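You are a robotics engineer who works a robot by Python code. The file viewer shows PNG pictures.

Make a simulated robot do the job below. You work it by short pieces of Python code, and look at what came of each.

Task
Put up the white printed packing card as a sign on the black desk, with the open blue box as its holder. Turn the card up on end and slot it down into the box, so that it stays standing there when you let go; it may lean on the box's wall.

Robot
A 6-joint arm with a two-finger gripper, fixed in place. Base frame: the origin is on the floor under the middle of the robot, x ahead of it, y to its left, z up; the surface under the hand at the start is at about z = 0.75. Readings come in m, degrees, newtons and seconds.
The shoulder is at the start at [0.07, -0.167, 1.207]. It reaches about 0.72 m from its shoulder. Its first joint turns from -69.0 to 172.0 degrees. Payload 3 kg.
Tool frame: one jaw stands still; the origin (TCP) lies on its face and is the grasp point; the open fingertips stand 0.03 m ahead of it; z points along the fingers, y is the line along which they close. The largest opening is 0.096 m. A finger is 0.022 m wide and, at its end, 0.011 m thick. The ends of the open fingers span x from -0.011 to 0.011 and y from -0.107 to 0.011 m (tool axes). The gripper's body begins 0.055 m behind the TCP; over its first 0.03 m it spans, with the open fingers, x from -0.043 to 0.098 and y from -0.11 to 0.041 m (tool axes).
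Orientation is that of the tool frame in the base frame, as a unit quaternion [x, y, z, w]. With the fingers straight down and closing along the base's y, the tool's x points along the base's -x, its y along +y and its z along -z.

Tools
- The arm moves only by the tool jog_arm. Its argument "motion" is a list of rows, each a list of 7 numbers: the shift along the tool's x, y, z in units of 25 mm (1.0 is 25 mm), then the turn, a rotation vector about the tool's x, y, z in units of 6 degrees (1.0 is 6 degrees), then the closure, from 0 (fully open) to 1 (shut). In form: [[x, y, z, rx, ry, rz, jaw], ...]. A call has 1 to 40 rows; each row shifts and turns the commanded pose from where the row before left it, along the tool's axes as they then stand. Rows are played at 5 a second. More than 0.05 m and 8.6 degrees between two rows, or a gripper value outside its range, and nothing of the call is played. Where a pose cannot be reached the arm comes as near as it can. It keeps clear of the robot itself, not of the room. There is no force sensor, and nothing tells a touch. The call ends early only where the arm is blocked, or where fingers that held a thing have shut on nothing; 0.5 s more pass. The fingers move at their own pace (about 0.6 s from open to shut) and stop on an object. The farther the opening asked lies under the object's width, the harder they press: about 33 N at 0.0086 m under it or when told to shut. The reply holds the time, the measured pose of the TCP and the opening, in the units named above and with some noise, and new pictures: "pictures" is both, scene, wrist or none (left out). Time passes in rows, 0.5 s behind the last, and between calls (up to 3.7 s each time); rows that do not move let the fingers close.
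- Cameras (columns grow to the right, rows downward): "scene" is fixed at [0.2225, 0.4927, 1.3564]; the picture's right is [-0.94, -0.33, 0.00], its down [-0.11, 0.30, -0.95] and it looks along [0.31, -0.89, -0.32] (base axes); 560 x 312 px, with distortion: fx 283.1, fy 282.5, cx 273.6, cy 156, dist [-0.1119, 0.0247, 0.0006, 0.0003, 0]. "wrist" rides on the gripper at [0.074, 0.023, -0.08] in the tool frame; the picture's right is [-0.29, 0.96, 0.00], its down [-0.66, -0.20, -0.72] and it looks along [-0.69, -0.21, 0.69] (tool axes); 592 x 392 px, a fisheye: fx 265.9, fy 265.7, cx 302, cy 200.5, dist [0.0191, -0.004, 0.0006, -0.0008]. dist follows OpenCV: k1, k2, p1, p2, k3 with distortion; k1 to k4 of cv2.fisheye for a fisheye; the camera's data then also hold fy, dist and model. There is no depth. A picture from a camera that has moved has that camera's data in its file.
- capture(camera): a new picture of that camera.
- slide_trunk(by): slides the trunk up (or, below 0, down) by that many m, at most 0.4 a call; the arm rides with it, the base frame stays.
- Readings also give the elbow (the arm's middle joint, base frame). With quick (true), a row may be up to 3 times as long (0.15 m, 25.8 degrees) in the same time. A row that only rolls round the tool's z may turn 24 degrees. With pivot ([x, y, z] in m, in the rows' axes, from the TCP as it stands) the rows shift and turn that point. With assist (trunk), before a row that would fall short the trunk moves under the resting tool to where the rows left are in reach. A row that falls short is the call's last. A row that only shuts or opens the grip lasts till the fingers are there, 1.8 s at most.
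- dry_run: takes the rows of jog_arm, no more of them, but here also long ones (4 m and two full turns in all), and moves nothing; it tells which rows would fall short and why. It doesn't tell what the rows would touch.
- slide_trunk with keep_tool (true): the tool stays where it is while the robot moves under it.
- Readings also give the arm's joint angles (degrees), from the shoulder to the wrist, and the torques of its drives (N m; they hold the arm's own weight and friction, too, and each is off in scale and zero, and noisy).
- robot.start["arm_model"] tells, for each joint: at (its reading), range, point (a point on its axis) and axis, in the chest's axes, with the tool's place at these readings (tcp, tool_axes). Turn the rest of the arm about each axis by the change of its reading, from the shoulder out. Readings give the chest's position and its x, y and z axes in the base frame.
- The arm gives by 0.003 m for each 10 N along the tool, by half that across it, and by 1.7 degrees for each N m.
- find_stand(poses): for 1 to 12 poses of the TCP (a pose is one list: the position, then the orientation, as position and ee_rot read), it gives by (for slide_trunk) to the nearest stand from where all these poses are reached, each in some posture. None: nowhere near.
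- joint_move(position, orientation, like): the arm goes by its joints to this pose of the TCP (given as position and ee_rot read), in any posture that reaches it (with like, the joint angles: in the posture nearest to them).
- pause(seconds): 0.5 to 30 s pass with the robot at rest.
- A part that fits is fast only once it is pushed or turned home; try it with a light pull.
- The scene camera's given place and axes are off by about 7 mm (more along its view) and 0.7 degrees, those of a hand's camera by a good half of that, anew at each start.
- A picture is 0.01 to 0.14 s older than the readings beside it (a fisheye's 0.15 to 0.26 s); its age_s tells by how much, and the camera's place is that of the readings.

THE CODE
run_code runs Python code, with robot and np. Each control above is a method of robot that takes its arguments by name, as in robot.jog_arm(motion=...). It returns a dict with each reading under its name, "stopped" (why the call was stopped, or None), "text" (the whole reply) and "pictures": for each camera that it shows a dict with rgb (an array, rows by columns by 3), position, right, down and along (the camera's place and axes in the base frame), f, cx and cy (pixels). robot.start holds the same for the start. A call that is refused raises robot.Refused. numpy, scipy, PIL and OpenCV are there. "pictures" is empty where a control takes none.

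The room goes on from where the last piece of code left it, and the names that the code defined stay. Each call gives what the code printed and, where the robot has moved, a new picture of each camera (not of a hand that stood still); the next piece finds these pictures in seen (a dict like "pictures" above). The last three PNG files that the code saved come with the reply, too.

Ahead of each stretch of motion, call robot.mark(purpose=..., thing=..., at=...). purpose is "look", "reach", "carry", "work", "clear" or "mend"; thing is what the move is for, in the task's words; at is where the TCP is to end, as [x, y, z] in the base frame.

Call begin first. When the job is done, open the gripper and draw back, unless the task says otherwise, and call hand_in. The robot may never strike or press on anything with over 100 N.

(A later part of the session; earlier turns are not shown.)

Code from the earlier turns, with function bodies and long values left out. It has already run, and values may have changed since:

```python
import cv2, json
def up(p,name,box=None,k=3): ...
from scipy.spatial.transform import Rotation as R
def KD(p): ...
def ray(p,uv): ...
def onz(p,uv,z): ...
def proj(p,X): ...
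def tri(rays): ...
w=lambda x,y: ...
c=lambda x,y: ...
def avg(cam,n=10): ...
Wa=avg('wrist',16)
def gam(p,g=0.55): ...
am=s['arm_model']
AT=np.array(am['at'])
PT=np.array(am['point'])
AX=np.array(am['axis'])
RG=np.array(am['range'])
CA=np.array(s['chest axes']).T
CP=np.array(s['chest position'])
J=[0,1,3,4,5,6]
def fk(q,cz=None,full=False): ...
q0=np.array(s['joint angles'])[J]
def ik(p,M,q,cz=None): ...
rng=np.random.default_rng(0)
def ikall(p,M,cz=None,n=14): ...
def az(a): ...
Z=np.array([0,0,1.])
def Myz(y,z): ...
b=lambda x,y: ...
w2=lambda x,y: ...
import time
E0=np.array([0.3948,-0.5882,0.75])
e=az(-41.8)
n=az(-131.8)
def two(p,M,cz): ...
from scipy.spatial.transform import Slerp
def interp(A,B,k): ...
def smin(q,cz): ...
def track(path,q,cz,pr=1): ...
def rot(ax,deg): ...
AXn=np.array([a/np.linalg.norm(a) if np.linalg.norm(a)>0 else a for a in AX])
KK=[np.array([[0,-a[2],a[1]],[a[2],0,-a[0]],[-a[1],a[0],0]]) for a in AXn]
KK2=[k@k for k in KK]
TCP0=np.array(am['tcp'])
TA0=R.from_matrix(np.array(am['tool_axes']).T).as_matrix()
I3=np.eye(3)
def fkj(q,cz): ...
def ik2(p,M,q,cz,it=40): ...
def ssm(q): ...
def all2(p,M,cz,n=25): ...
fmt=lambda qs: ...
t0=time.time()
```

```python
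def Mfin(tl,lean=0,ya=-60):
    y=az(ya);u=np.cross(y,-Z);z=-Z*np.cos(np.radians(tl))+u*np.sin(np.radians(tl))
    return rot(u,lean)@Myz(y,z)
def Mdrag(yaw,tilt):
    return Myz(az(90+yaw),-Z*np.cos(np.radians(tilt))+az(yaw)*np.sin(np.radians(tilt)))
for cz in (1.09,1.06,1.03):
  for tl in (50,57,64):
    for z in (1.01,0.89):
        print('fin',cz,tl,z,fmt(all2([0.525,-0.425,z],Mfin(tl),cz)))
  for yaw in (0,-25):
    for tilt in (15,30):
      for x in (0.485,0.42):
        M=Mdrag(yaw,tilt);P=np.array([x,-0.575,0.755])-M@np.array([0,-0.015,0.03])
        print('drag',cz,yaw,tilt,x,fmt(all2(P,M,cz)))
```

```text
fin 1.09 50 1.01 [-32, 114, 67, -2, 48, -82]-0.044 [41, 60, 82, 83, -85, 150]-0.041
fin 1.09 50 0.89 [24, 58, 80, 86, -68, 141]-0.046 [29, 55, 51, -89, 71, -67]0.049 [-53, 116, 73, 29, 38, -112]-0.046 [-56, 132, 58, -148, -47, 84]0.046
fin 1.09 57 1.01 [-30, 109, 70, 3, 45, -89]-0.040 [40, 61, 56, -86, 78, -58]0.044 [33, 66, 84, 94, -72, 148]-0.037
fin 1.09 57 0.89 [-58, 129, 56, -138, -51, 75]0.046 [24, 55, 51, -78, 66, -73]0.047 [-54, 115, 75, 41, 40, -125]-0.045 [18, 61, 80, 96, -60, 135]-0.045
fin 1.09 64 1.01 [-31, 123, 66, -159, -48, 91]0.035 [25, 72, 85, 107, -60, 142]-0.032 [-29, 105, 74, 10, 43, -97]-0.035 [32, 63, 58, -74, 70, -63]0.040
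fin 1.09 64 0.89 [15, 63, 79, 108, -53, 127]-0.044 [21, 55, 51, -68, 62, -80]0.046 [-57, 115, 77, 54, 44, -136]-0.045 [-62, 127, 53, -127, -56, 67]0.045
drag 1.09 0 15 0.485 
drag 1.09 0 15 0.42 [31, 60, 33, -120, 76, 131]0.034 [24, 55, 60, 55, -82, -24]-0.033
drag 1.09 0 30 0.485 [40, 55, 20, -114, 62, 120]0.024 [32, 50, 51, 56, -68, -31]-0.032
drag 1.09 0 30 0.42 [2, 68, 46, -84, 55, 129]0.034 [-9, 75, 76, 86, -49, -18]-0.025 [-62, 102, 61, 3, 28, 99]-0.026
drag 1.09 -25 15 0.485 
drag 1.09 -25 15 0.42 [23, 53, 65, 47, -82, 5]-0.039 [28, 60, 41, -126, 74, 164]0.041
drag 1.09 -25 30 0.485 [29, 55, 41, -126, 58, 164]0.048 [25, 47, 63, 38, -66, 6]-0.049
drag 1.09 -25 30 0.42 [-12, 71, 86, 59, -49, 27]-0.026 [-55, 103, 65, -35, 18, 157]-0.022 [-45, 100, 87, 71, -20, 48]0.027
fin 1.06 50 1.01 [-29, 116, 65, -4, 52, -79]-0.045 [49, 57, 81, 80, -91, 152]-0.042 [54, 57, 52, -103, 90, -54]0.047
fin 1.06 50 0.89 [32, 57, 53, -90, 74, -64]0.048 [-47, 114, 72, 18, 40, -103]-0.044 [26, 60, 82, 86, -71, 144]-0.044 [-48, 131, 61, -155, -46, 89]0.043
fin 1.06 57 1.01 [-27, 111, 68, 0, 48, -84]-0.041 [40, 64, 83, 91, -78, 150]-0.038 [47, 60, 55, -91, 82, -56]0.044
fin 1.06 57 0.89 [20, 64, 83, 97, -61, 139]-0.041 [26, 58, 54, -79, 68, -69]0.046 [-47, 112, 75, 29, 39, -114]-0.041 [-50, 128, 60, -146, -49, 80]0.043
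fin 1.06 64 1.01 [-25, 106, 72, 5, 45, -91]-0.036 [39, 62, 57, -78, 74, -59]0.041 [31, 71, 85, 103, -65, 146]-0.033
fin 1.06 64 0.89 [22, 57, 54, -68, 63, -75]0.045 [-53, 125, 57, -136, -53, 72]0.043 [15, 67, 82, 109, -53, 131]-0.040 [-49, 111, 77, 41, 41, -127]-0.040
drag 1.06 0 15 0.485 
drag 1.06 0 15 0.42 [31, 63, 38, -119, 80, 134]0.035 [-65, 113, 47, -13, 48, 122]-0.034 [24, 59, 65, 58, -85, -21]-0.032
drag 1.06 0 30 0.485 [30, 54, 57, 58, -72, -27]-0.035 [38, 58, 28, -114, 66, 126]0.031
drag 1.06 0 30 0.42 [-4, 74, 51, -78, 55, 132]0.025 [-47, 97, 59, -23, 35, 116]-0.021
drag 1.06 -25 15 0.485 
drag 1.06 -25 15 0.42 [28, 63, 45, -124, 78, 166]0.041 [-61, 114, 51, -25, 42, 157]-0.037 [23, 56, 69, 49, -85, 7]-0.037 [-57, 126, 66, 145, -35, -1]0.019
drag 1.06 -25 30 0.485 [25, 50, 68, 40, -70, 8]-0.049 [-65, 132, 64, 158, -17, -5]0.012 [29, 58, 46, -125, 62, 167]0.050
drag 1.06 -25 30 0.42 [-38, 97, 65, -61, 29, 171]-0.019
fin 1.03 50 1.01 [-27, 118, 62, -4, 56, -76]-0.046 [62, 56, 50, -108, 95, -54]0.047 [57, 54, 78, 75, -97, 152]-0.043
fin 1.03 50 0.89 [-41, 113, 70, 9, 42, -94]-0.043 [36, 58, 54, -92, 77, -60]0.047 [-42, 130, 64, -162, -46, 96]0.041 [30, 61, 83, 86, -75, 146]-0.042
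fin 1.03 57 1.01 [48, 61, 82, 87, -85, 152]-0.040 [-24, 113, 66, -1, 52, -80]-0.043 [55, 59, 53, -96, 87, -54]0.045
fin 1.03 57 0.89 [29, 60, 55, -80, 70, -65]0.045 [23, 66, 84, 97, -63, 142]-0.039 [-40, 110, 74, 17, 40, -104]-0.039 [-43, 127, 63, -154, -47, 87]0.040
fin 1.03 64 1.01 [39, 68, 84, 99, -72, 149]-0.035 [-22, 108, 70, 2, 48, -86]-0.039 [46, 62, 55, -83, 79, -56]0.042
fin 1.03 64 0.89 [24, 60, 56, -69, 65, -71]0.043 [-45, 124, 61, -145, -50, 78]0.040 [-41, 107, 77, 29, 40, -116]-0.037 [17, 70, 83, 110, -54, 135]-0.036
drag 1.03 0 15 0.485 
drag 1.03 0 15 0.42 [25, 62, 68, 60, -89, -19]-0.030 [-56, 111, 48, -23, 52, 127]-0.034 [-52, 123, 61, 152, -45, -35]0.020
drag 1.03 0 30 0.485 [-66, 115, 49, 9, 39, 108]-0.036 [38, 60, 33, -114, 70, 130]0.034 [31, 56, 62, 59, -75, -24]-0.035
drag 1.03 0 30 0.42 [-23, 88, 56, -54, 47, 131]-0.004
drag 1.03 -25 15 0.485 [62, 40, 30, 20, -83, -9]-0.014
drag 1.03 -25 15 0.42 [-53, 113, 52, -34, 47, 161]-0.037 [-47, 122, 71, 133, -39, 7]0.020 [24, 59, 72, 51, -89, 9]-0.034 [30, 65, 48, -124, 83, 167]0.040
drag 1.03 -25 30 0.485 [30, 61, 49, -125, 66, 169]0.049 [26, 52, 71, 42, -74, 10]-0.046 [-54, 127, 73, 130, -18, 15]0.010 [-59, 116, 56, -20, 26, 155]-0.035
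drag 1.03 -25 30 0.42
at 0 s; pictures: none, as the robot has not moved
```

```python
def handpts(op=0.03):
    P=[[x,y,0.03] for x in(-.011,.011) for y in(.011,-op-.011)]
    P+=[[x,y,z] for x in(-.043,.045) for y in(-.11,.041) for z in(-.055,-.12)]+[[.098,y,z] for y in(0,.041) for z in(-.055,-.1)]
    return np.array(P)
def jpath(qa,qb,cz,k=10,op=0.03,extra=None):
    for t in np.linspace(0,1,k+1):
        q=qa+(qb-qa)*t;p,M,_,ps=fkj(q,cz);H=p+handpts(op)@M.T
        ins=-(H-E0)@n
        d=np.hypot(np.maximum(-ins,0),np.maximum(H[:,2]-0.75,0))
        ex='' if extra is None else (p+extra@M.T).round(3).tolist()
        print('  %.1f'%t,p.round(3),'z',M[:,2].round(2),'deskclear %.3f'%d.min(),'elb',ps[2].round(2),ex)
cz=1.08
TIP=np.array([0.011,-0.015,0.03])
Md=Mdrag(-25,20)
qd=np.array([25,50,68,40,-70,8.])
for x,z in ((0.485,0.83),(0.485,0.75),(0.455,0.75),(0.425,0.75),(0.425,0.78),(0.425,0.81),(0.40,0.80)):
    qd,er=ik2(np.array([x,-0.555,z])-Md@TIP,Md,qd,cz);print(x,z,qd.round(),er,ssm(qd))
qpre,_=ik2(np.array([0.485,-0.555,0.83])-Md@TIP,Md,[25,50,68,40,-70,8.],cz)
print('start->pre');jpath(q0,qpre,1.2066,op=0.096)
qup,_=ik2(np.array([0.425,-0.555,0.80])-Md@TIP,Md,[25,50,68,40,-70,8.],cz)
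for a in (-10,-15):
  G=E0-0.02*e+0.033*n;Mg=Myz(-Z,az(a));qg=[-30,57,66,55,45,-76]
  for off in (0,0.04,0.08):
    qg,er=ik2(G-off*az(a+15),Mg,qg,cz);print(a,off,qg.round(),er,ssm(qg))
print('up->pregrasp');jpath(qup,qg,cz)
```

```text
0.485 0.83 [ 48.  43.  56.  29. -90.   1.] 1.1777677966239066e-05 -0.03903120378258202
0.485 0.75 [ 44.  40.  46.  28. -77.  -2.] 0.006765371050418383 -0.033616320494267556
0.455 0.75 [ 29.  47.  63.  38. -80.   6.] 0.007464206619646389 -0.04492528410557497
0.425 0.75 [ 15.  56.  75.  49. -77.  13.] 0.0013752153870347252 -0.042596939169322515
0.425 0.78 [ 15.  59.  79.  52. -80.  16.] 0.009478563853411413 -0.03733929477580743
0.425 0.81 [ 16.  63.  82.  55. -83.  17.] 6.806792664603372e-07 -0.03221593563974363
0.4 0.8 [-10.  84.  90.  75. -62.  28.] 3.0058441168150747 -0.004772609003818427
start->pre
  0.0 [ 0.423 -0.5    1.075] z [ 0. -0. -1.] deskclear 0.295 elb [ 0.2  -0.35  1.33] 
  0.1 [ 0.395 -0.552  1.094] z [ 0.07 -0.05 -1.  ] deskclear 0.313 elb [ 0.17 -0.38  1.33] 
  0.2 [ 0.366 -0.594  1.097] z [ 0.12 -0.08 -0.99] deskclear 0.316 elb [ 0.14 -0.4   1.31] 
  0.3 [ 0.341 -0.625  1.086] z [ 0.15 -0.11 -0.98] deskclear 0.309 elb [ 0.11 -0.42  1.28] 
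  0.4 [ 0.326 -0.645  1.064] z [ 0.18 -0.12 -0.98] deskclear 0.294 elb [ 0.1  -0.43  1.24] 
  0.5 [ 0.322 -0.653  1.036] z [ 0.21 -0.12 -0.97] deskclear 0.269 elb [ 0.1  -0.43  1.2 ] 
  0.6 [ 0.334 -0.65   1.007] z [ 0.22 -0.12 -0.97] deskclear 0.238 elb [ 0.11 -0.42  1.17] 
  0.7 [ 0.359 -0.636  0.983] z [ 0.24 -0.12 -0.96] deskclear 0.207 elb [ 0.13 -0.41  1.14] 
  0.8 [ 0.396 -0.612  0.97 ] z [ 0.26 -0.12 -0.96] deskclear 0.188 elb [ 0.16 -0.4   1.11] 
  0.9 [ 0.442 -0.58   0.971] z [ 0.28 -0.13 -0.95] deskclear 0.189 elb [ 0.19 -0.37  1.1 ] 
  1.0 [ 0.491 -0.541  0.989] z [ 0.31 -0.14 -0.94] deskclear 0.207 elb [ 0.23 -0.35  1.1 ] 
-10 0 [ -0.  44.  24.   8.  59. -50.] 0.008145291686443658 0.008717632671323437
-10 0.04 [-14.  47.  35.  20.  59. -53.] 0.00038475836398936964 0.014797052310147277
-10 0.08 [-23.  48.  38.  27.  62. -55.] 2.0608269862691275e-05 0.015735571128433854
-15 0 [-13.  46.  46.  28.  45. -62.] 6.208162247579938e-05 0.019652998205003543
-15 0.04 [-26.  50.  55.  41.  48. -68.] 6.627298100791092e-05 0.02194477871972569
-15 0.08 [-36.  52.  59.  49.  54. -71.] 1.0036993253195685e-05 0.024096737552300757
up->pregrasp
  0.0 [ 0.431 -0.541  0.832] z [ 0.31 -0.14 -0.94] deskclear 0.050 elb [ 0.13 -0.4   0.97] 
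  0.1 [ 0.442 -0.552  0.804] z [ 0.42 -0.17 -0.89] deskclear 0.021 elb [ 0.12 -0.4   0.96] 
  0.2 [ 0.447 -0.562  0.779] z [ 0.52 -0.2  -0.83] deskclear 0.000 elb [ 0.11 -0.39  0.95] 
  0.3 [ 0.445 -0.573  0.759] z [ 0.62 -0.23 -0.75] deskclear 0.000 elb [ 0.1  -0.39  0.94] 
  0.4 [ 0.438 -0.584  0.743] z [ 0.7  -0.26 -0.67] deskclear 0.000 elb [ 0.08 -0.39  0.94] 
  0.5 [ 0.424 -0.593  0.732] z [ 0.77 -0.29 -0.57] deskclear 0.000 elb [ 0.07 -0.39  0.93] 
  0.6 [ 0.404 -0.6    0.726] z [ 0.83 -0.31 -0.46] deskclear 0.000 elb [ 0.06 -0.38  0.93] 
  0.7 [ 0.379 -0.605  0.725] z [ 0.88 -0.32 -0.35] deskclear 0.000 elb [ 0.04 -0.38  0.93] 
  0.8 [ 0.35  -0.607  0.729] z [ 0.92 -0.32 -0.23] deskclear 0.016 elb [ 0.03 -0.38  0.93] 
  0.9 [ 0.316 -0.605  0.737] z [ 0.95 -0.3  -0.11] deskclear 0.042 elb [ 0.01 -0.38  0.93] 
  1.0 [ 0.278 -0.599  0.75 ] z [ 0.97 -0.26 -0.  ] deskclear 0.063 elb [-0.   -0.37  0.93]
at 0 s; pictures: none, as the robot has not moved
```

```python
for cz in (1.04,1.0,0.97):
 for yaw in (0,-25,-42):
  for tilt in (10,15,20):
    Md=Mdrag(yaw,tilt);qd=q0.copy();o=[]
    for x,z in ((0.485,0.83),(0.485,0.748),(0.42,0.748)):
        qd,er=ik2(np.array([x,-0.555,z])-Md@TIP,Md,qd,cz);o.append(fmt([qd]) if er<0.1 else 'X%.0f'%er)
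    print(cz,yaw,tilt,*o)
```

```text
1.04 0 10 X68 X123 [-61, 131, 56, 161, -48, -35]0.026
1.04 0 15 X52 X103 [-54, 125, 65, 153, -41, -32]0.022
1.04 0 20 X28 X87 [-45, 118, 73, 140, -36, -26]0.015
1.04 -25 10 X71 X123 [-61, 132, 59, 154, -44, -4]0.025
1.04 -25 15 X8 X90 [-51, 125, 72, 136, -35, 8]0.020
1.04 -25 20 [-54, 137, 56, 153, -45, 0]0.027 X43 [-41, 114, 84, 108, -33, 26]0.020
1.04 -42 10 X79 X130 [-63, 133, 58, 152, -44, 16]0.026
1.04 -42 15 X9 X97 [-53, 127, 73, 130, -35, 32]0.021
1.04 -42 20 [-55, 139, 57, 146, -44, 24]0.026 X47 [-45, 118, 84, 101, -33, 51]0.024
1.0 0 10 X65 X99 [-51, 128, 62, 150, -51, -29]0.026
1.0 0 15 X45 X75 [-41, 121, 71, 139, -46, -23]0.021
1.0 0 20 X10 X57 [-29, 110, 79, 121, -45, -14]0.015
1.0 -25 10 X48 X97 [-51, 129, 64, 145, -49, 2]0.026
1.0 -25 15 [-60, 141, 37, 163, -63, -7]0.019 X49 [-40, 121, 77, 125, -43, 14]0.023
1.0 -25 20 [-48, 137, 56, 150, -50, 1]0.027 [-62, 138, 53, 160, -40, -4]0.026 [-28, 108, 86, 100, -45, 27]0.021
1.0 -42 10 X115 X104 [-53, 131, 63, 143, -49, 21]0.026
1.0 -42 15 [-63, 143, 35, 160, -63, 13]0.018 X56 [-43, 124, 77, 122, -43, 35]0.025
1.0 -42 20 [-50, 139, 56, 145, -50, 24]0.028 [-63, 140, 55, 151, -39, 22]0.025 [-34, 114, 87, 98, -43, 50]0.027
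0.97 0 10 X26 X93 [-44, 127, 63, 145, -55, -26]0.026
0.97 0 15 X45 X58 [-34, 119, 73, 133, -51, -20]0.022
0.97 0 20 X6 X35 [-20, 107, 81, 114, -53, -11]0.015
0.97 -25 10 X17 X82 [-45, 128, 66, 140, -53, 4]0.027
0.97 -25 15 [-59, 142, 32, 163, -68, -7]0.016 X15 [-34, 120, 78, 121, -49, 16]0.024
0.97 -25 20 [-45, 138, 54, 150, -55, 1]0.028 [-56, 137, 56, 155, -43, -1]0.026 [-20, 106, 87, 98, -52, 26]0.021
0.97 -42 10 X14 X88 [-47, 130, 64, 139, -53, 22]0.028
0.97 -42 15 [-62, 144, 29, 161, -69, 11]0.013 X23 [-37, 123, 78, 119, -48, 36]0.027
0.97 -42 20 [-47, 140, 54, 145, -54, 22]0.028 [-57, 139, 57, 147, -43, 23]0.026 [-27, 112, 87, 97, -50, 48]0.028
at 0 s; pictures: none, as the robot has not moved
```

```python
Md=Mdrag(-35,20)
for cz in (0.99,):
    qd=q0.copy()
    for x,z in ((0.478,0.83),(0.478,0.748),(0.45,0.748),(0.418,0.748),(0.418,0.78)):
        qd,er=ik2(np.array([x,-0.557,z])-Md@TIP,Md,qd,cz);print(x,z,fmt([qd]),er)
        if (x,z)==(0.418,0.748): qe=qd.copy()
for a,czg in ((-15,1.06),):
  G=E0-0.02*e+0.033*n;Mg=Myz(-Z,az(a));qg=[-30,57,66,55,45,-76]
  for off in (0,0.04,0.08):
    qg,er=ik2(G-off*az(a+15),Mg,qg,czg);print(a,off,fmt([qg]),er)
  jpath(qe,qg,1.12)
```

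```text
0.478 0.83 [-45, 137, 60, 143, -50, 16]0.028 8.192606511285013e-06
0.478 0.748 [-57, 137, 59, 148, -39, 15]0.025 0.006078948214488335
0.45 0.748 [-45, 127, 75, 125, -37, 28]0.023 0.01390277799364844
0.418 0.748 [-28, 109, 87, 97, -47, 40]0.025 0.009523464196903201
0.418 0.78 [-21, 108, 88, 96, -54, 39]0.024 3.70314315094218e-05
-15 0 [-23, 52, 60, 44, 41, -71]0.021 4.216785347471742e-05
-15 0.04 [-36, 57, 66, 57, 48, -77]0.023 2.2350975441938205e-05
-15 0.08 [-47, 60, 69, 65, 55, -78]0.025 1.178566598561124e-05
  0.0 [ 0.427 -0.545  0.91 ] z [ 0.28 -0.2  -0.94] deskclear 0.128 elb [ 0.13 -0.41  1.18] 
  0.1 [ 0.436 -0.557  0.889] z [ 0.41 -0.18 -0.89] deskclear 0.107 elb [ 0.13 -0.42  1.16] 
  0.2 [ 0.44  -0.57   0.871] z [ 0.53 -0.17 -0.83] deskclear 0.089 elb [ 0.12 -0.43  1.14] 
  0.3 [ 0.438 -0.581  0.855] z [ 0.64 -0.17 -0.75] deskclear 0.074 elb [ 0.1  -0.43  1.12] 
  0.4 [ 0.431 -0.592  0.843] z [ 0.73 -0.18 -0.65] deskclear 0.056 elb [ 0.09 -0.43  1.1 ] 
  0.5 [ 0.418 -0.601  0.832] z [ 0.81 -0.2  -0.55] deskclear 0.053 elb [ 0.08 -0.43  1.08] 
  0.6 [ 0.399 -0.608  0.824] z [ 0.87 -0.22 -0.44] deskclear 0.047 elb [ 0.06 -0.42  1.07] 
  0.7 [ 0.376 -0.611  0.817] z [ 0.91 -0.23 -0.33] deskclear 0.048 elb [ 0.04 -0.42  1.05] 
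  0.8 [ 0.347 -0.611  0.813] z [ 0.94 -0.25 -0.22] deskclear 0.056 elb [ 0.03 -0.41  1.04] 
  0.9 [ 0.314 -0.608  0.811] z [ 0.96 -0.26 -0.11] deskclear 0.061 elb [ 0.01 -0.4   1.02] 
  1.0 [ 0.278 -0.599  0.81 ] z [ 0.97 -0.26 -0.  ] deskclear 0.075 elb [-0.01 -0.39  1.01]
at 0 s; pictures: none, as the robot has not moved
```

```python
Pd=np.array([0.478,-0.557,0.75])-Md@TIP
robot.mark(purpose='reach',thing='white printed packing card',at=Pd.round(3).tolist())
r=robot.slide_trunk(by=-0.213);print(r['text'])
W1=avg('wrist',10);S1=avg('scene',10)
print({k:v for k,v in W1.items() if 'rgb' not in k})
up(gam(W1,0.8),'wr2.png',None,2.5)
```

```text
time_s: 3.1
position: [0.4251, -0.5037, 0.8623]
ee_rot: [0.001, 1.0, 0.001, 0.0]
opening: 0.096
joint angles: [-38.3, 134.7, 0.0, 65.7, 143.6, -70.2, -18.1]
joint torques: [10.66, 8.3, -0.17, -4.65, -1.07, 0.16, 0.1]
elbow: [0.2064, -0.3559, 1.1213]
trunk travel left (down, up): [-0.572, 0.368]
chest position: [0.0008, -0.0024, 0.9931]
chest axes: [[1.0, 0.0, -0.0006], [0.0, 1.0, 0.0027], [0.0006, -0.0027, 1.0]]
{'position': array([ 0.3505, -0.4822,  0.9427]), 'right': array([0.2939, 0.9558, 0.0011]), 'down': array([ 0.6603, -0.2039,  0.7227]), 'along': array([ 0.6911, -0.2117, -0.6911]), 'f': 265.9, 'cx': 302.0, 'cy': 200.5, 'fy': 265.7, 'dist': array([ 0.0191, -0.004 ,  0.0006, -0.0008]), 'model': 'fisheye', 'age_s': 0.223}
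at 3 s; pictures: scene, wrist, wr2.png
```

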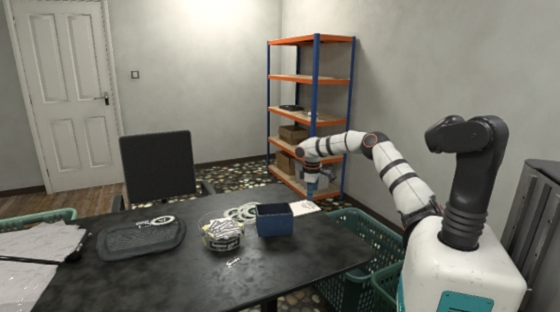

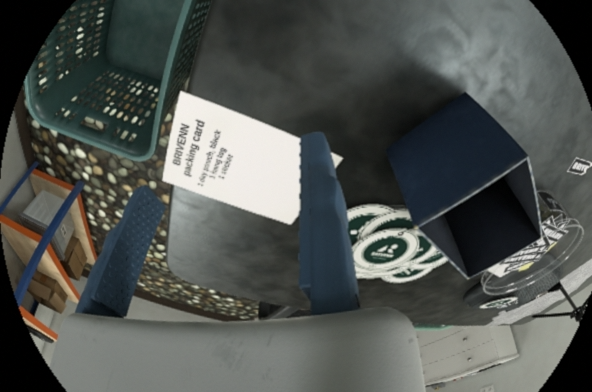

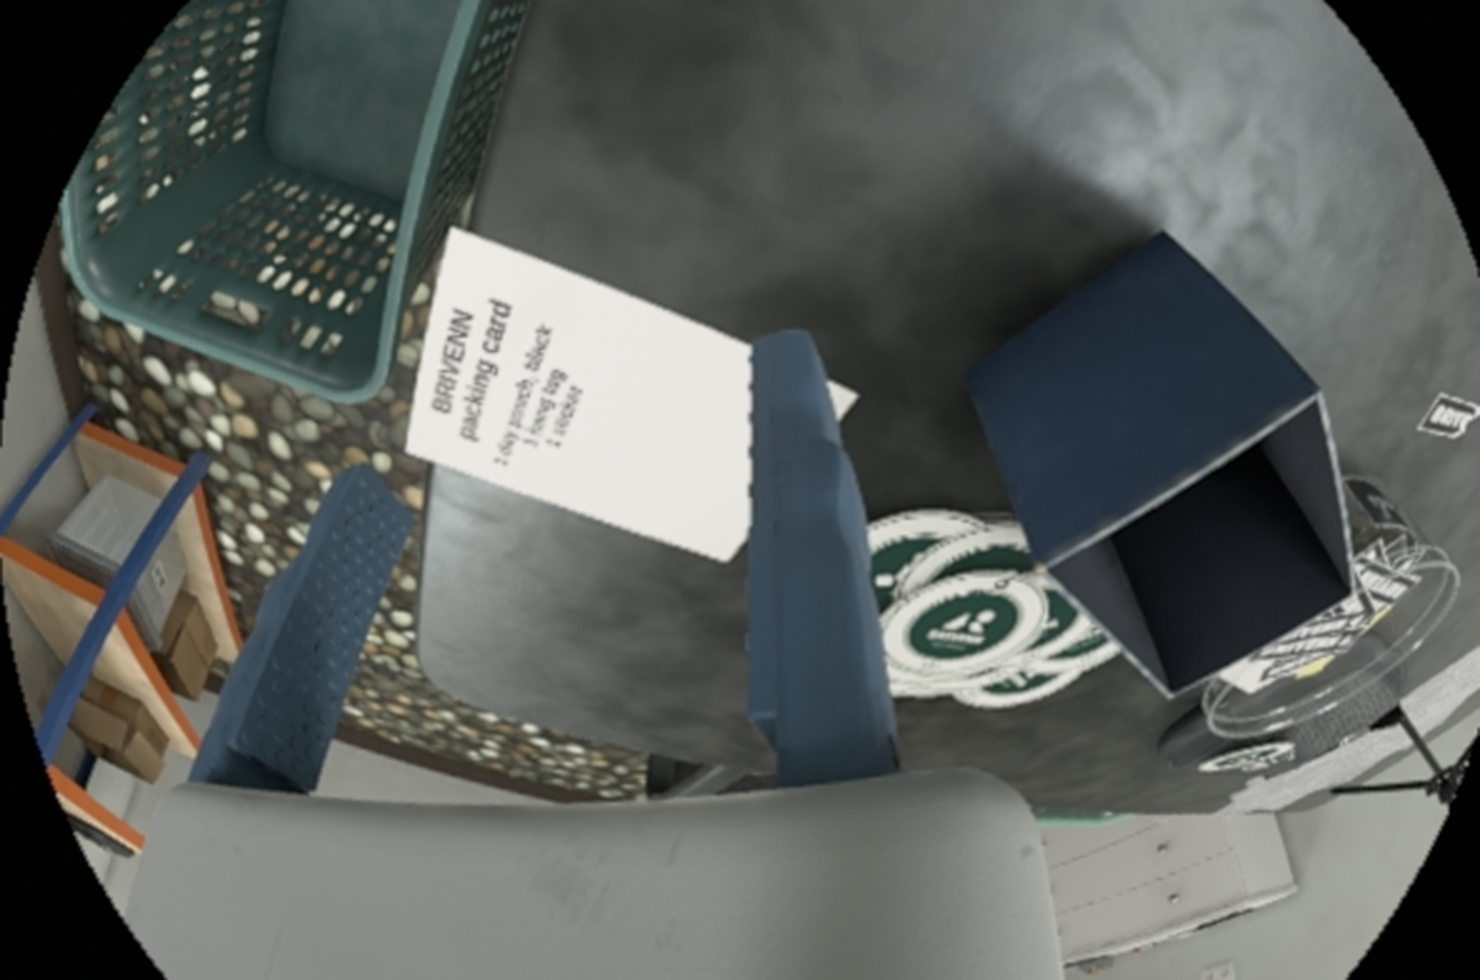

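```python
obs={'N':[(Wa,w(229,104)),(W1,w2(450,226))],'F':[(Wa,w(135,338)),(W1,w2(406,451))],'FI':[(Wa,w(461,473)),(W1,w2(728,563))],'NI':[(Wa,w(583,266)),(W1,w2(859,394))],
'A':[(Wa,b(590,203)),(W1,w2(1320,390))],'B':[(Wa,b(160,548)),(W1,w2(1036,569))],'C':[(Wa,b(588,1005)),(W1,w2(1170,699))],'D':[(Wa,b(952,752)),(W1,w2(1356,594))],
'a':[(Wa,b(425,88)),(W1,w2(1163,230))],'b':[(Wa,b(82,385)),(W1,w2(965,378))]}
for k,v in obs.items():
    x,rs=tri([ray(p,uv) for p,uv in v]);print(k,x,np.round(rs,4),onz(*v[1],0.751))
def pose(r): return np.array(r['position']),R.from_quat(r['ee_rot']).as_matrix()
def rows(cur,path,jaws):
    out=[];p,M=cur
    jaws=np.broadcast_to(jaws,len(path))
    for (p2,M2),j in zip(path,jaws):
        out.append([*(M.T@(p2-p)/0.025),*(np.degrees(R.from_matrix(M.T@M2).as_rotvec())/6),float(j)]);p,M=p2,M2
    return [[float(x) for x in o] for o in out]
def ease(A,B,k):
    sl=Slerp([0,1],R.from_matrix([A[1],B[1]]));ts=np.linspace(0,1,k+1)[1:];ts=np.clip(0.5*ts+0.5*ts*ts*(3-2*ts),0,1)
    return [(A[0]+(B[0]-A[0])*t,sl(t).as_matrix()) for t in ts]
cmd=pose(r)
JO=1-0.03/0.096
T=(Pd+Z*0.012,Md)
path=ease(cmd,T,8)
print(robot.dry_run(motion=rows(cmd,path+ease(T,(Pd,Md),2)+ease((Pd,Md),(Pd+[-0.062,0,0],Md),8),JO))['text'])
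```

```text
N [ 0.3921 -0.5931  0.7559] [0.0013 0.0013] [ 0.3919 -0.5965  0.751 ]
F [ 0.4679 -0.6696  0.7536] [0.0006 0.0006] [ 0.469  -0.6725  0.751 ]
FI [ 0.5742 -0.5635  0.7539] [0.0005 0.0005] [ 0.5775 -0.5652  0.751 ]
NI [ 0.4979 -0.4888  0.7526] [0.0002 0.0002] [ 0.4992 -0.4886  0.751 ]
A [ 0.4543 -0.3749  0.8421] [0.0006 0.0006] [ 0.5473 -0.2768  0.751 ]
B [ 0.4984 -0.4506  0.8414] [0.0007 0.0007] [ 0.63   -0.4212  0.751 ]
C [ 0.6055 -0.3873  0.8449] [0.0006 0.0006] [ 0.8506 -0.2973  0.751 ]
D [ 0.5649 -0.312   0.8432] [0.0005 0.0005] [ 0.7628 -0.1537  0.751 ]
a [ 0.4554 -0.3744  0.7539] [0.0005 0.0005] [ 0.4566 -0.3724  0.751 ]
b [ 0.5021 -0.4502  0.7516] [0.0007 0.0007] [ 0.5024 -0.4494  0.751 ]
every row is in reach
at 3 s; pictures: scene, wrist
```

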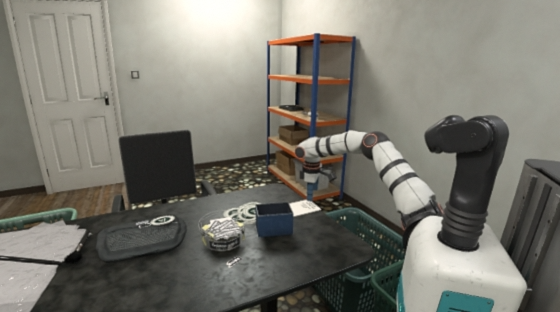

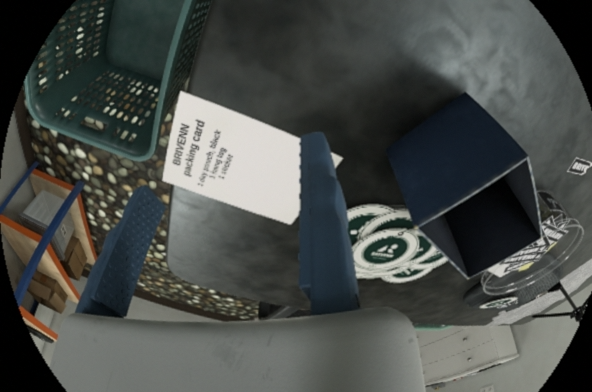

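```python
def go(path,jaw,**kw):
    global cmd,r
    r=robot.jog_arm(motion=rows(cmd,path,jaw),**kw);cmd=path[-1]
    p,M=pose(r)
    print('t',r['time_s'],'stop',r['stopped'],'pos',p,'err mm',((p-cmd[0])*1000).round(1),'rot err',np.degrees(R.from_matrix(M@cmd[1].T).as_rotvec()).round(2),'open',r['opening'])
    print('   q',r['joint angles'],'tq',r['joint torques'],'chest',r['chest position'])
    return r
go(path,JO)
W2=avg('wrist',10)
up(gam(W2,0.9),'wr2.png',None,2.5)
```

```text
t 5.3 stop None pos [ 0.486  -0.5447  0.7951] err mm [-0.7  0.1  1.1] rot err [-0.03 -0.16  0.02] open 0.0302
   q [-53.5, 135.6, 0.0, 62.8, 143.7, -39.1, 17.7] tq [12.37, 6.1, -0.38, -4.97, -1.04, 0.38, 0.03] chest [0.0009, -0.0025, 0.9931]
at 5 s; pictures: scene, wrist, wr2.png
```

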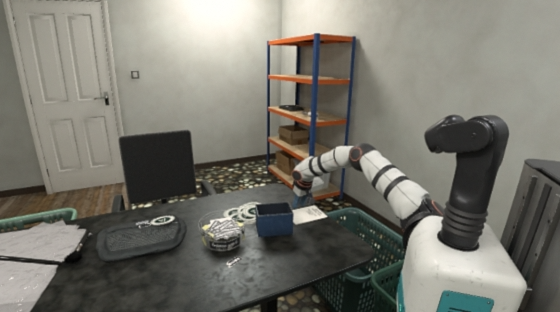

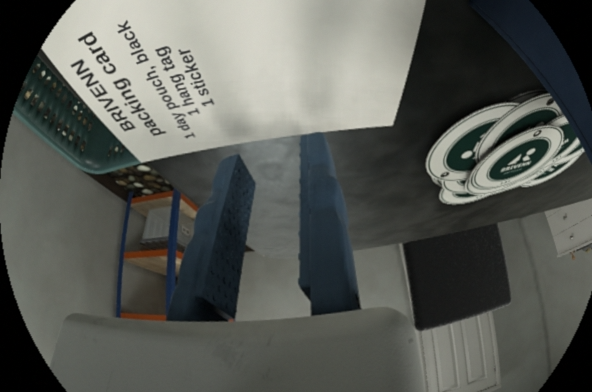

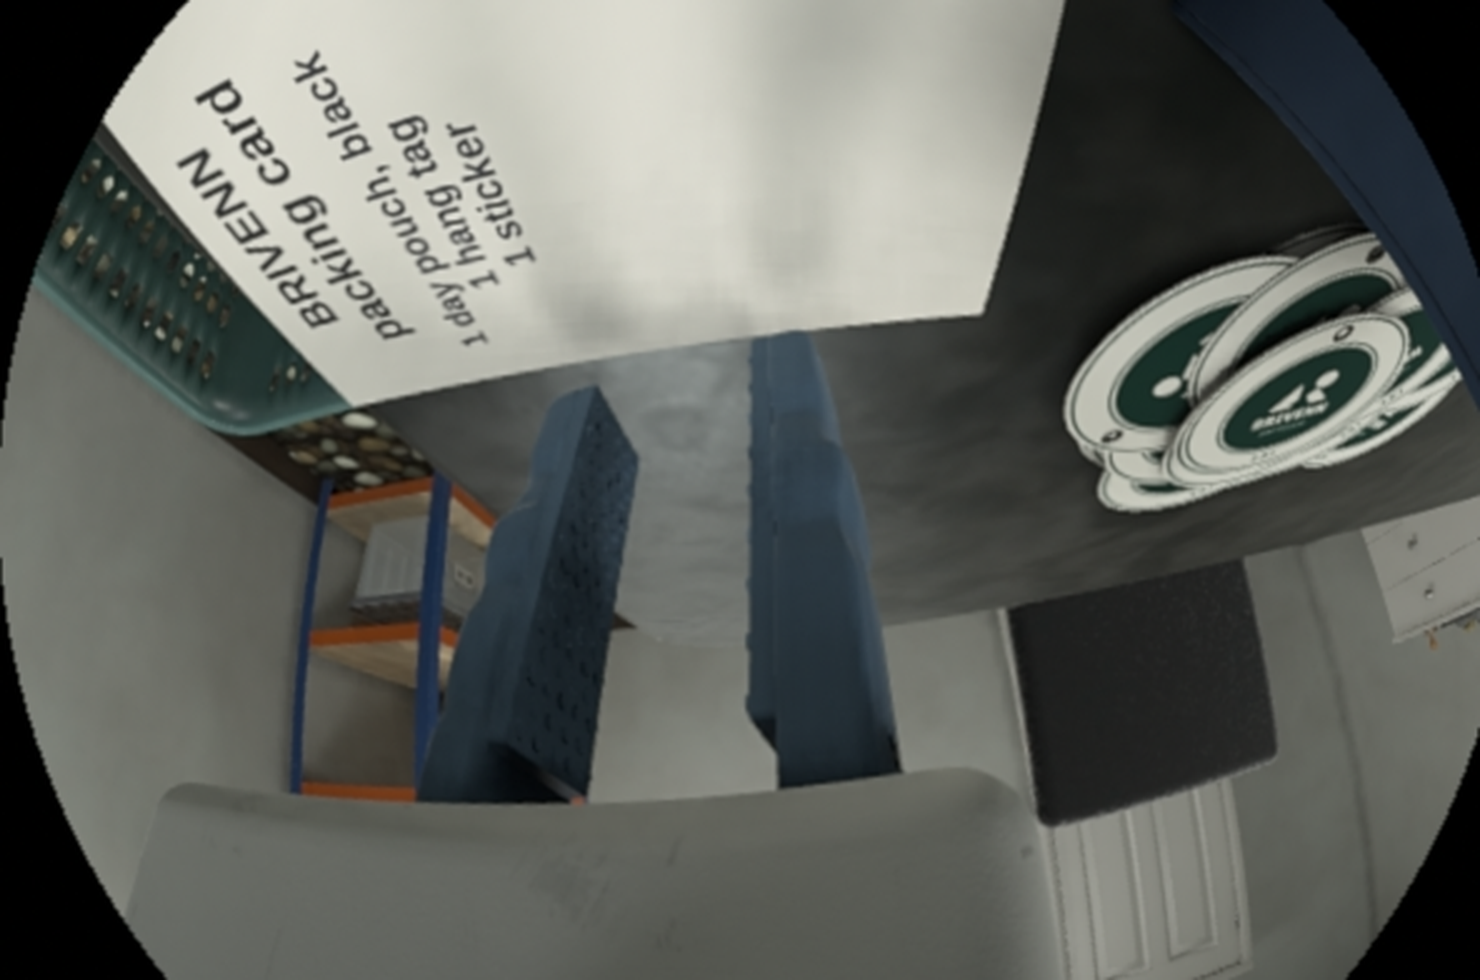

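```python
S2=avg('scene',10)
print({k:v for k,v in W2.items() if 'rgb' not in k})
for k,uv in (('F',w2(352,405)),('FI',w2(984,313)),('top',w2(103,122)),('bot',w2(1064,2)),('edge',w2(372,402)),('edge',w2(490,512))): print(k,onz(W2,uv,0.753))
p,M=pose(r)
print('tips',(proj(W2,p+np.array([[.011,0,.03],[.011,.011,.03],[.011,-.03,.03],[-.011,-.03,.03]])@M.T)+.5)*2.5)
print('old corners',(proj(W2,np.array([[.4679,-.6696,.7536],[.5742,-.5635,.7539],[.5021,-.4502,.752]]))+.5)*2.5)
up(np.vstack([gam(S1,.8)[140:245,230:370],gam(S2,.8)[140:245,230:370]]),'sc.png',None,6)
```

```text
{'position': array([ 0.4207, -0.4709,  0.8427]), 'right': array([0.7738, 0.6252, 0.1016]), 'down': array([ 0.1881, -0.38  ,  0.9056]), 'along': array([ 0.6048, -0.6817, -0.4117]), 'f': 265.9, 'cx': 302.0, 'cy': 200.5, 'fy': 265.7, 'dist': array([ 0.0191, -0.004 ,  0.0006, -0.0008]), 'model': 'fisheye', 'age_s': 0.203}
F [ 0.4258 -0.6199  0.753 ]
FI [ 0.5355 -0.5175  0.753 ]
top [ 0.3642 -0.553   0.753 ]
bot [ 0.4842 -0.4641  0.753 ]
edge [ 0.4304 -0.6164  0.753 ]
edge [ 0.4781 -0.6647  0.753 ]
tips [[736.8339 334.0966]
 [793.2446 319.5953]
 [594.6051 374.3719]
 [638.2673 451.9262]]
old corners [[ 456.5312  513.9384]
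 [ 931.0268  447.4221]
 [1180.2347   28.1653]]
at 5 s; pictures: sc.png
```

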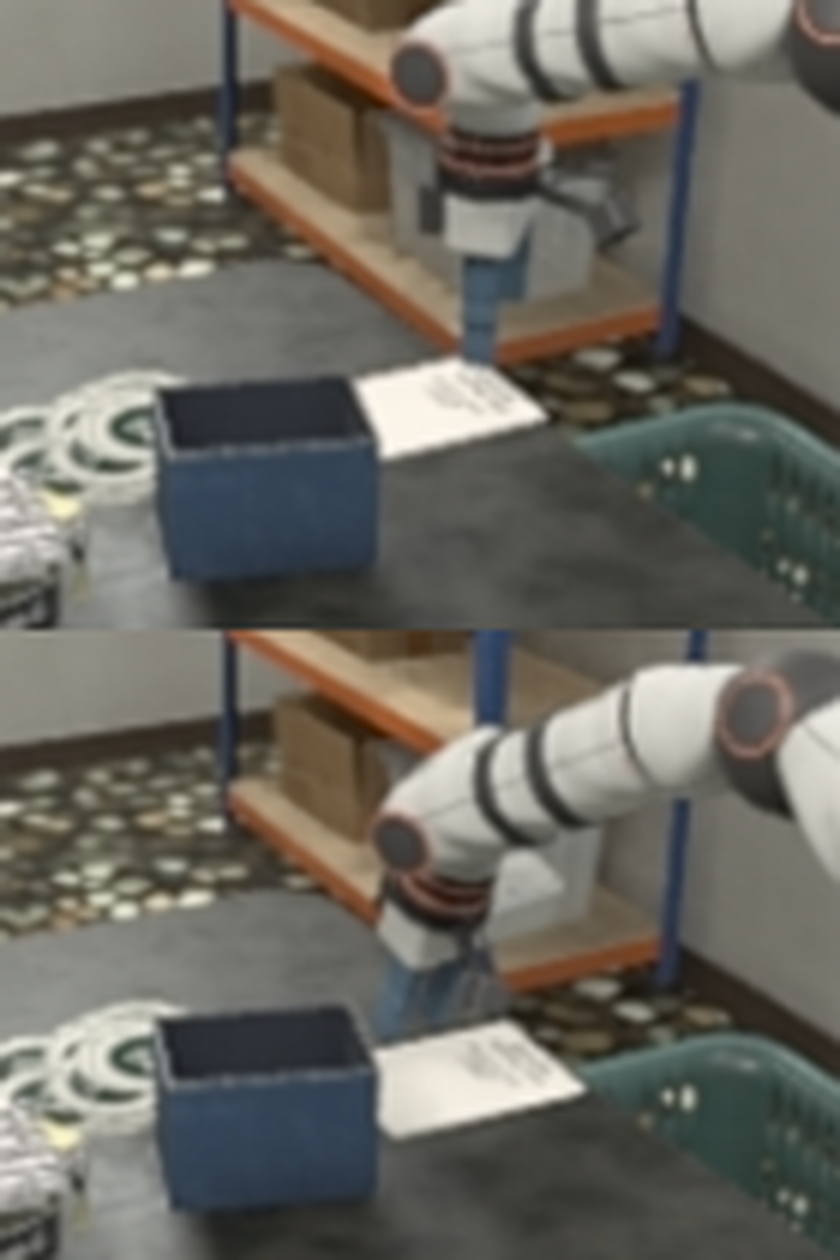

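```python
Ct=np.array([0.465,-0.531,0.0])
tp=lambda xy,z:(np.array([xy[0],xy[1],z])-Md@TIP,Md)
robot.mark(purpose='reach',thing='white printed packing card',at=tp(Ct,0.751)[0].round(3).tolist())
go(ease(cmd,tp(Ct,0.7555),4),JO)
def force(r,r0):
    q=np.array(r['joint angles'])[J];Jm=fkj(q,1)[2][:3]
    dt=(np.array(r['joint torques'])-np.array(r0['joint torques']))[J]
    return -np.linalg.lstsq(Jm.T,dt,rcond=None)[0]
rfree=r
print('Jz',fkj(np.array(r['joint angles'])[J],1)[2][2])
W3=avg('wrist',6)
up(gam(W3,0.9),'wr2.png',None,2.5)
```

```text
t 7.3 stop None pos [ 0.472  -0.5187  0.7875] err mm [-1.7  0.1  0. ] rot err [ 0.11 -0.09  0.03] open 0.0302
   q [-42.1, 128.6, 0.0, 81.8, 118.3, -36.2, 38.0] tq [10.63, 7.64, -0.13, -4.41, -0.98, 0.25, 0.04] chest [0.0008, -0.0023, 0.9931]
Jz [ 0.4013  0.2588 -0.2443 -0.0678  0.0515  0.    ]
at 7 s; pictures: scene, wrist, wr2.png
```

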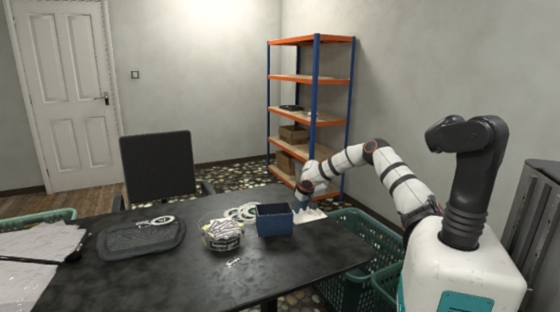

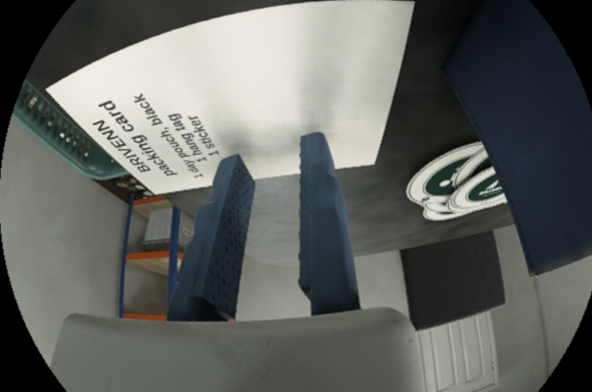

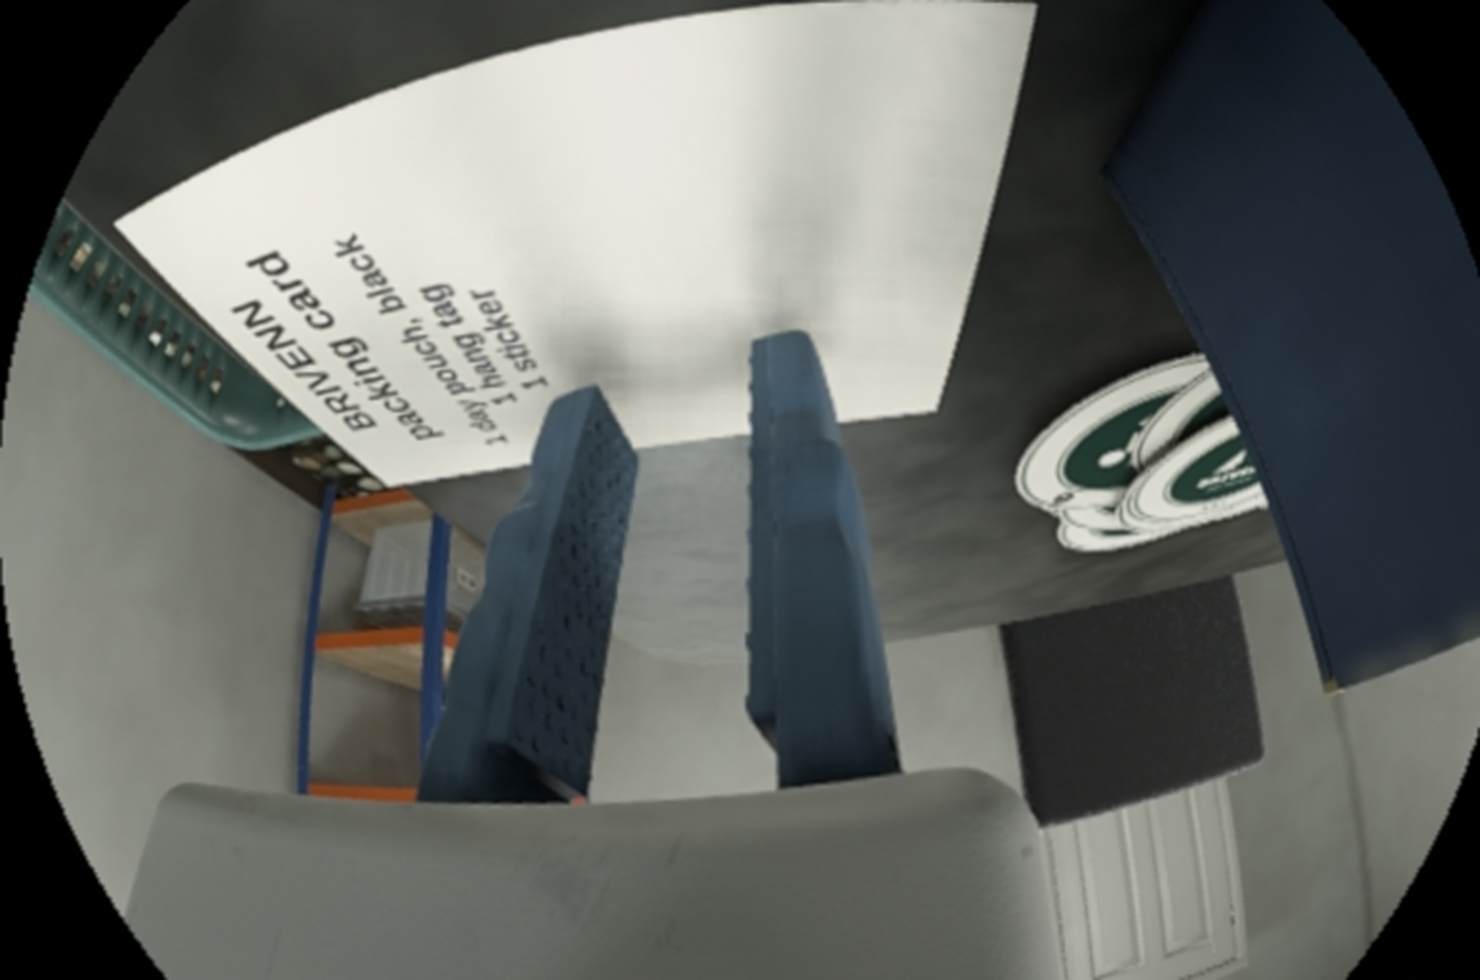

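```python
for k,uv in (('N',w2(114,222)),('F',w2(389,487)),('FI',w2(938,410)),('NI',w2(1037,4))): print(k,onz(W3,uv,0.752))
print(tri([ray(W2,w2(352,405)),ray(W3,w2(389,487))]),tri([ray(W2,w2(984,313)),ray(W3,w2(938,410))]))
print('b',tri([ray(p,uv) for p,uv in obs['b']]+[ray(W3,w2(1101,170))]),'B',tri([ray(p,uv) for p,uv in obs['B']]+[ray(W3,w2(1328,692))]))
robot.mark(purpose='work',thing='white printed packing card',at=tp(Ct+0.04*n,0.749)[0].round(3).tolist())
for z in (0.7515,0.7497,0.748):
    go([tp(Ct,z)],JO);F=force(r,rfree);print(z,'F',F)
    if F[2]>5: break
W4=avg('wrist',6)
up(gam(W4,0.9),'wr2.png',None,2.5)
```

```text
N [ 0.3516 -0.5453  0.752 ]
F [ 0.426  -0.6264  0.752 ]
FI [ 0.5372 -0.5194  0.752 ]
NI [ 0.4622 -0.4409  0.752 ]
(array([ 0.4249, -0.6122,  0.7582]), [np.float64(0.0007377480290640981), np.float64(0.0007377480290641931)]) (array([ 0.5315, -0.516 ,  0.7558]), [np.float64(0.0002278679544438669), np.float64(0.0002278679544437747)])
b (array([ 0.5039, -0.4499,  0.7475]), [np.float64(0.0005435412882899), np.float64(0.0014554508136507968), np.float64(0.001062548444536847)]) B (array([ 0.4985, -0.4502,  0.8413]), [np.float64(0.0010657646273291054), np.float64(0.00027028723748569736), np.float64(0.0008358636659836841)])
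t 7.9 stop None pos [ 0.4718 -0.5186  0.784 ] err mm [-1.9  0.2  0.5] rot err [ 0.01 -0.05  0.01] open 0.0302
   q [-43.3, 129.0, 0.0, 81.3, 119.1, -35.3, 37.7] tq [10.53, 8.06, -0.09, -4.51, -0.96, 0.18, 0.01] chest [0.001, -0.0025, 0.9931]
0.7515 F [-0.5708 -0.1882  0.0315]
t 8.4 stop None pos [ 0.4716 -0.5191  0.7833] err mm [-2.1 -0.3  1.6] rot err [ 0.01 -0.05  0.01] open 0.0302
   q [-43.4, 128.9, 0.0, 81.3, 119.0, -35.2, 37.8] tq [10.46, 7.81, -0.15, -4.26, -0.9, 0.15, 0.0] chest [0.0009, -0.0024, 0.9931]
0.7497 F [ 0.0406 -0.5414  0.1245]
t 8.7 stop None pos [ 0.4732 -0.5182  0.7824] err mm [-0.5  0.6  2.4] rot err [-0.01 -0.03  0.15] open 0.0302
   q [-43.6, 129.1, 0.0, 81.4, 118.9, -35.0, 38.0] tq [8.89, 7.11, -0.31, -3.49, -0.68, 0.05, 0.09] chest [0.0005, -0.0022, 0.9932]
0.748 F [-1.1225 -0.2405  4.3858]
at 9 s; pictures: scene, wrist, wr2.png
```

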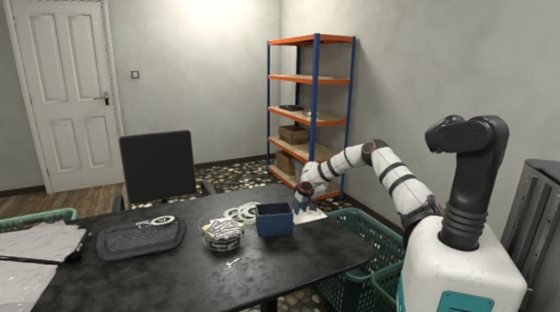

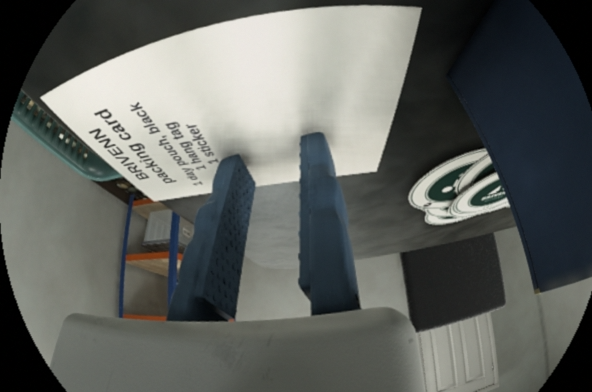

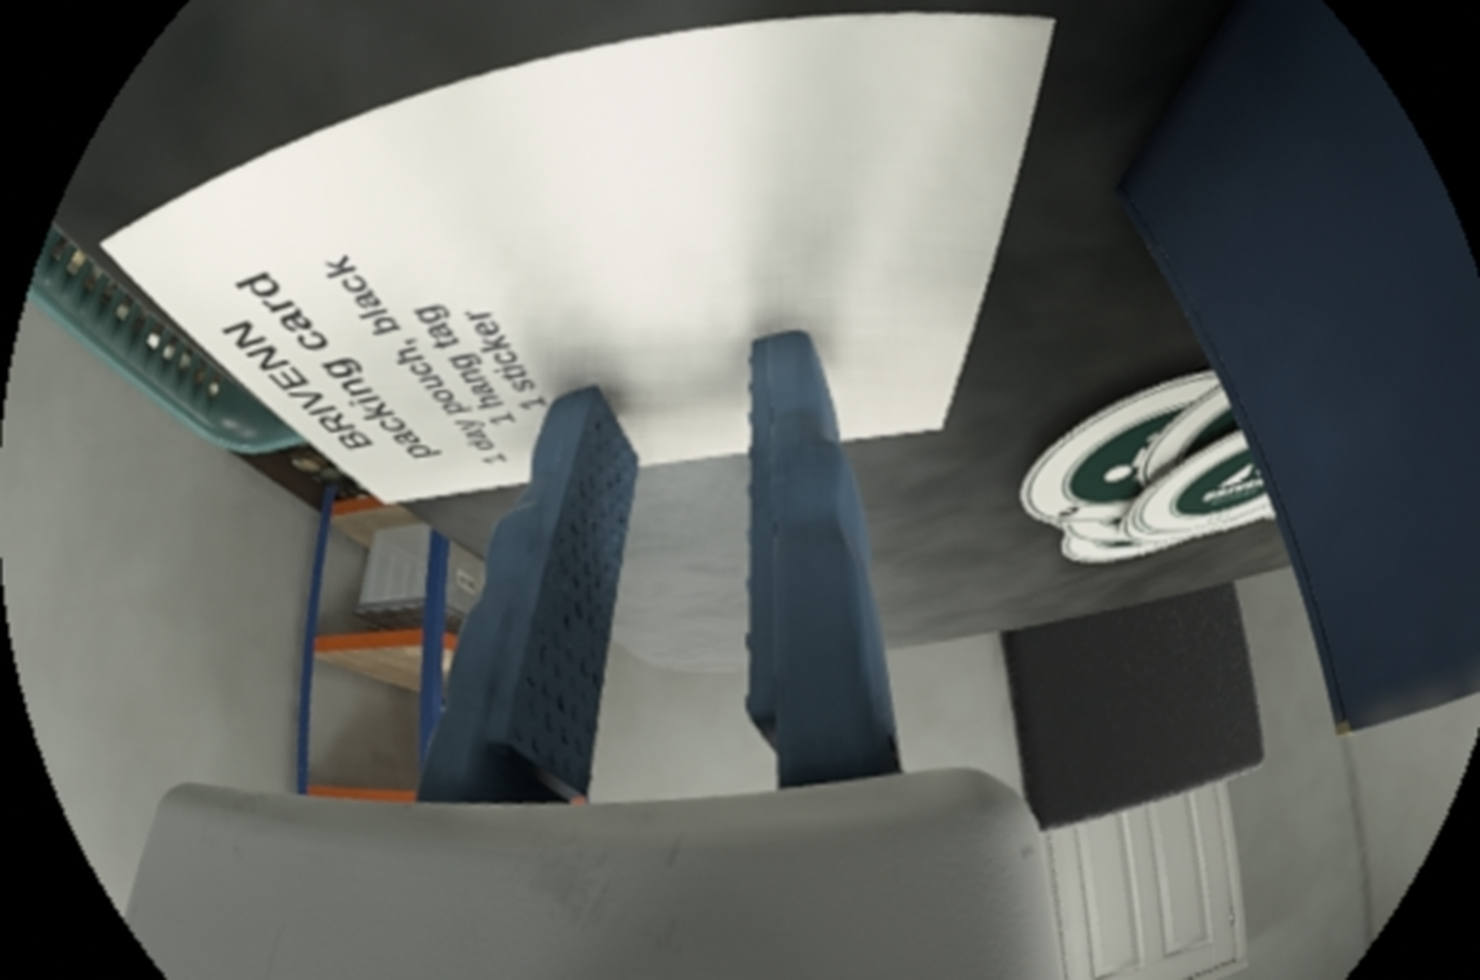

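```python
Ce=Ct+0.044*n
path=ease(tp(Ct,0.7474),tp(Ce,0.7474),8)
print(robot.dry_run(motion=rows(cmd,path,JO))['text'])
go(path,JO);print(force(r,rfree))
W5=avg('wrist',6);S5=avg('scene',8)
up(gam(W5,0.8),'wr2.png',None,2.5)
up(gam(S5,.8),'sc.png',(230,140,370,245),7)
```

```text
every row is in reach
t 10.6 stop None pos [ 0.4423 -0.5491  0.7821] err mm [-2.   2.5  2.7] rot err [-0.01 -0.03  0.15] open 0.0301
   q [-37.1, 118.7, 0.0, 81.4, 110.2, -40.0, 35.1] tq [7.29, 6.76, -0.23, -3.07, -0.89, -0.28, 0.06] chest [0.001, -0.0024, 0.9938]
[-1.069   0.2352  7.1299]
at 11 s; pictures: scene, wrist, wr2.png, sc.png
```

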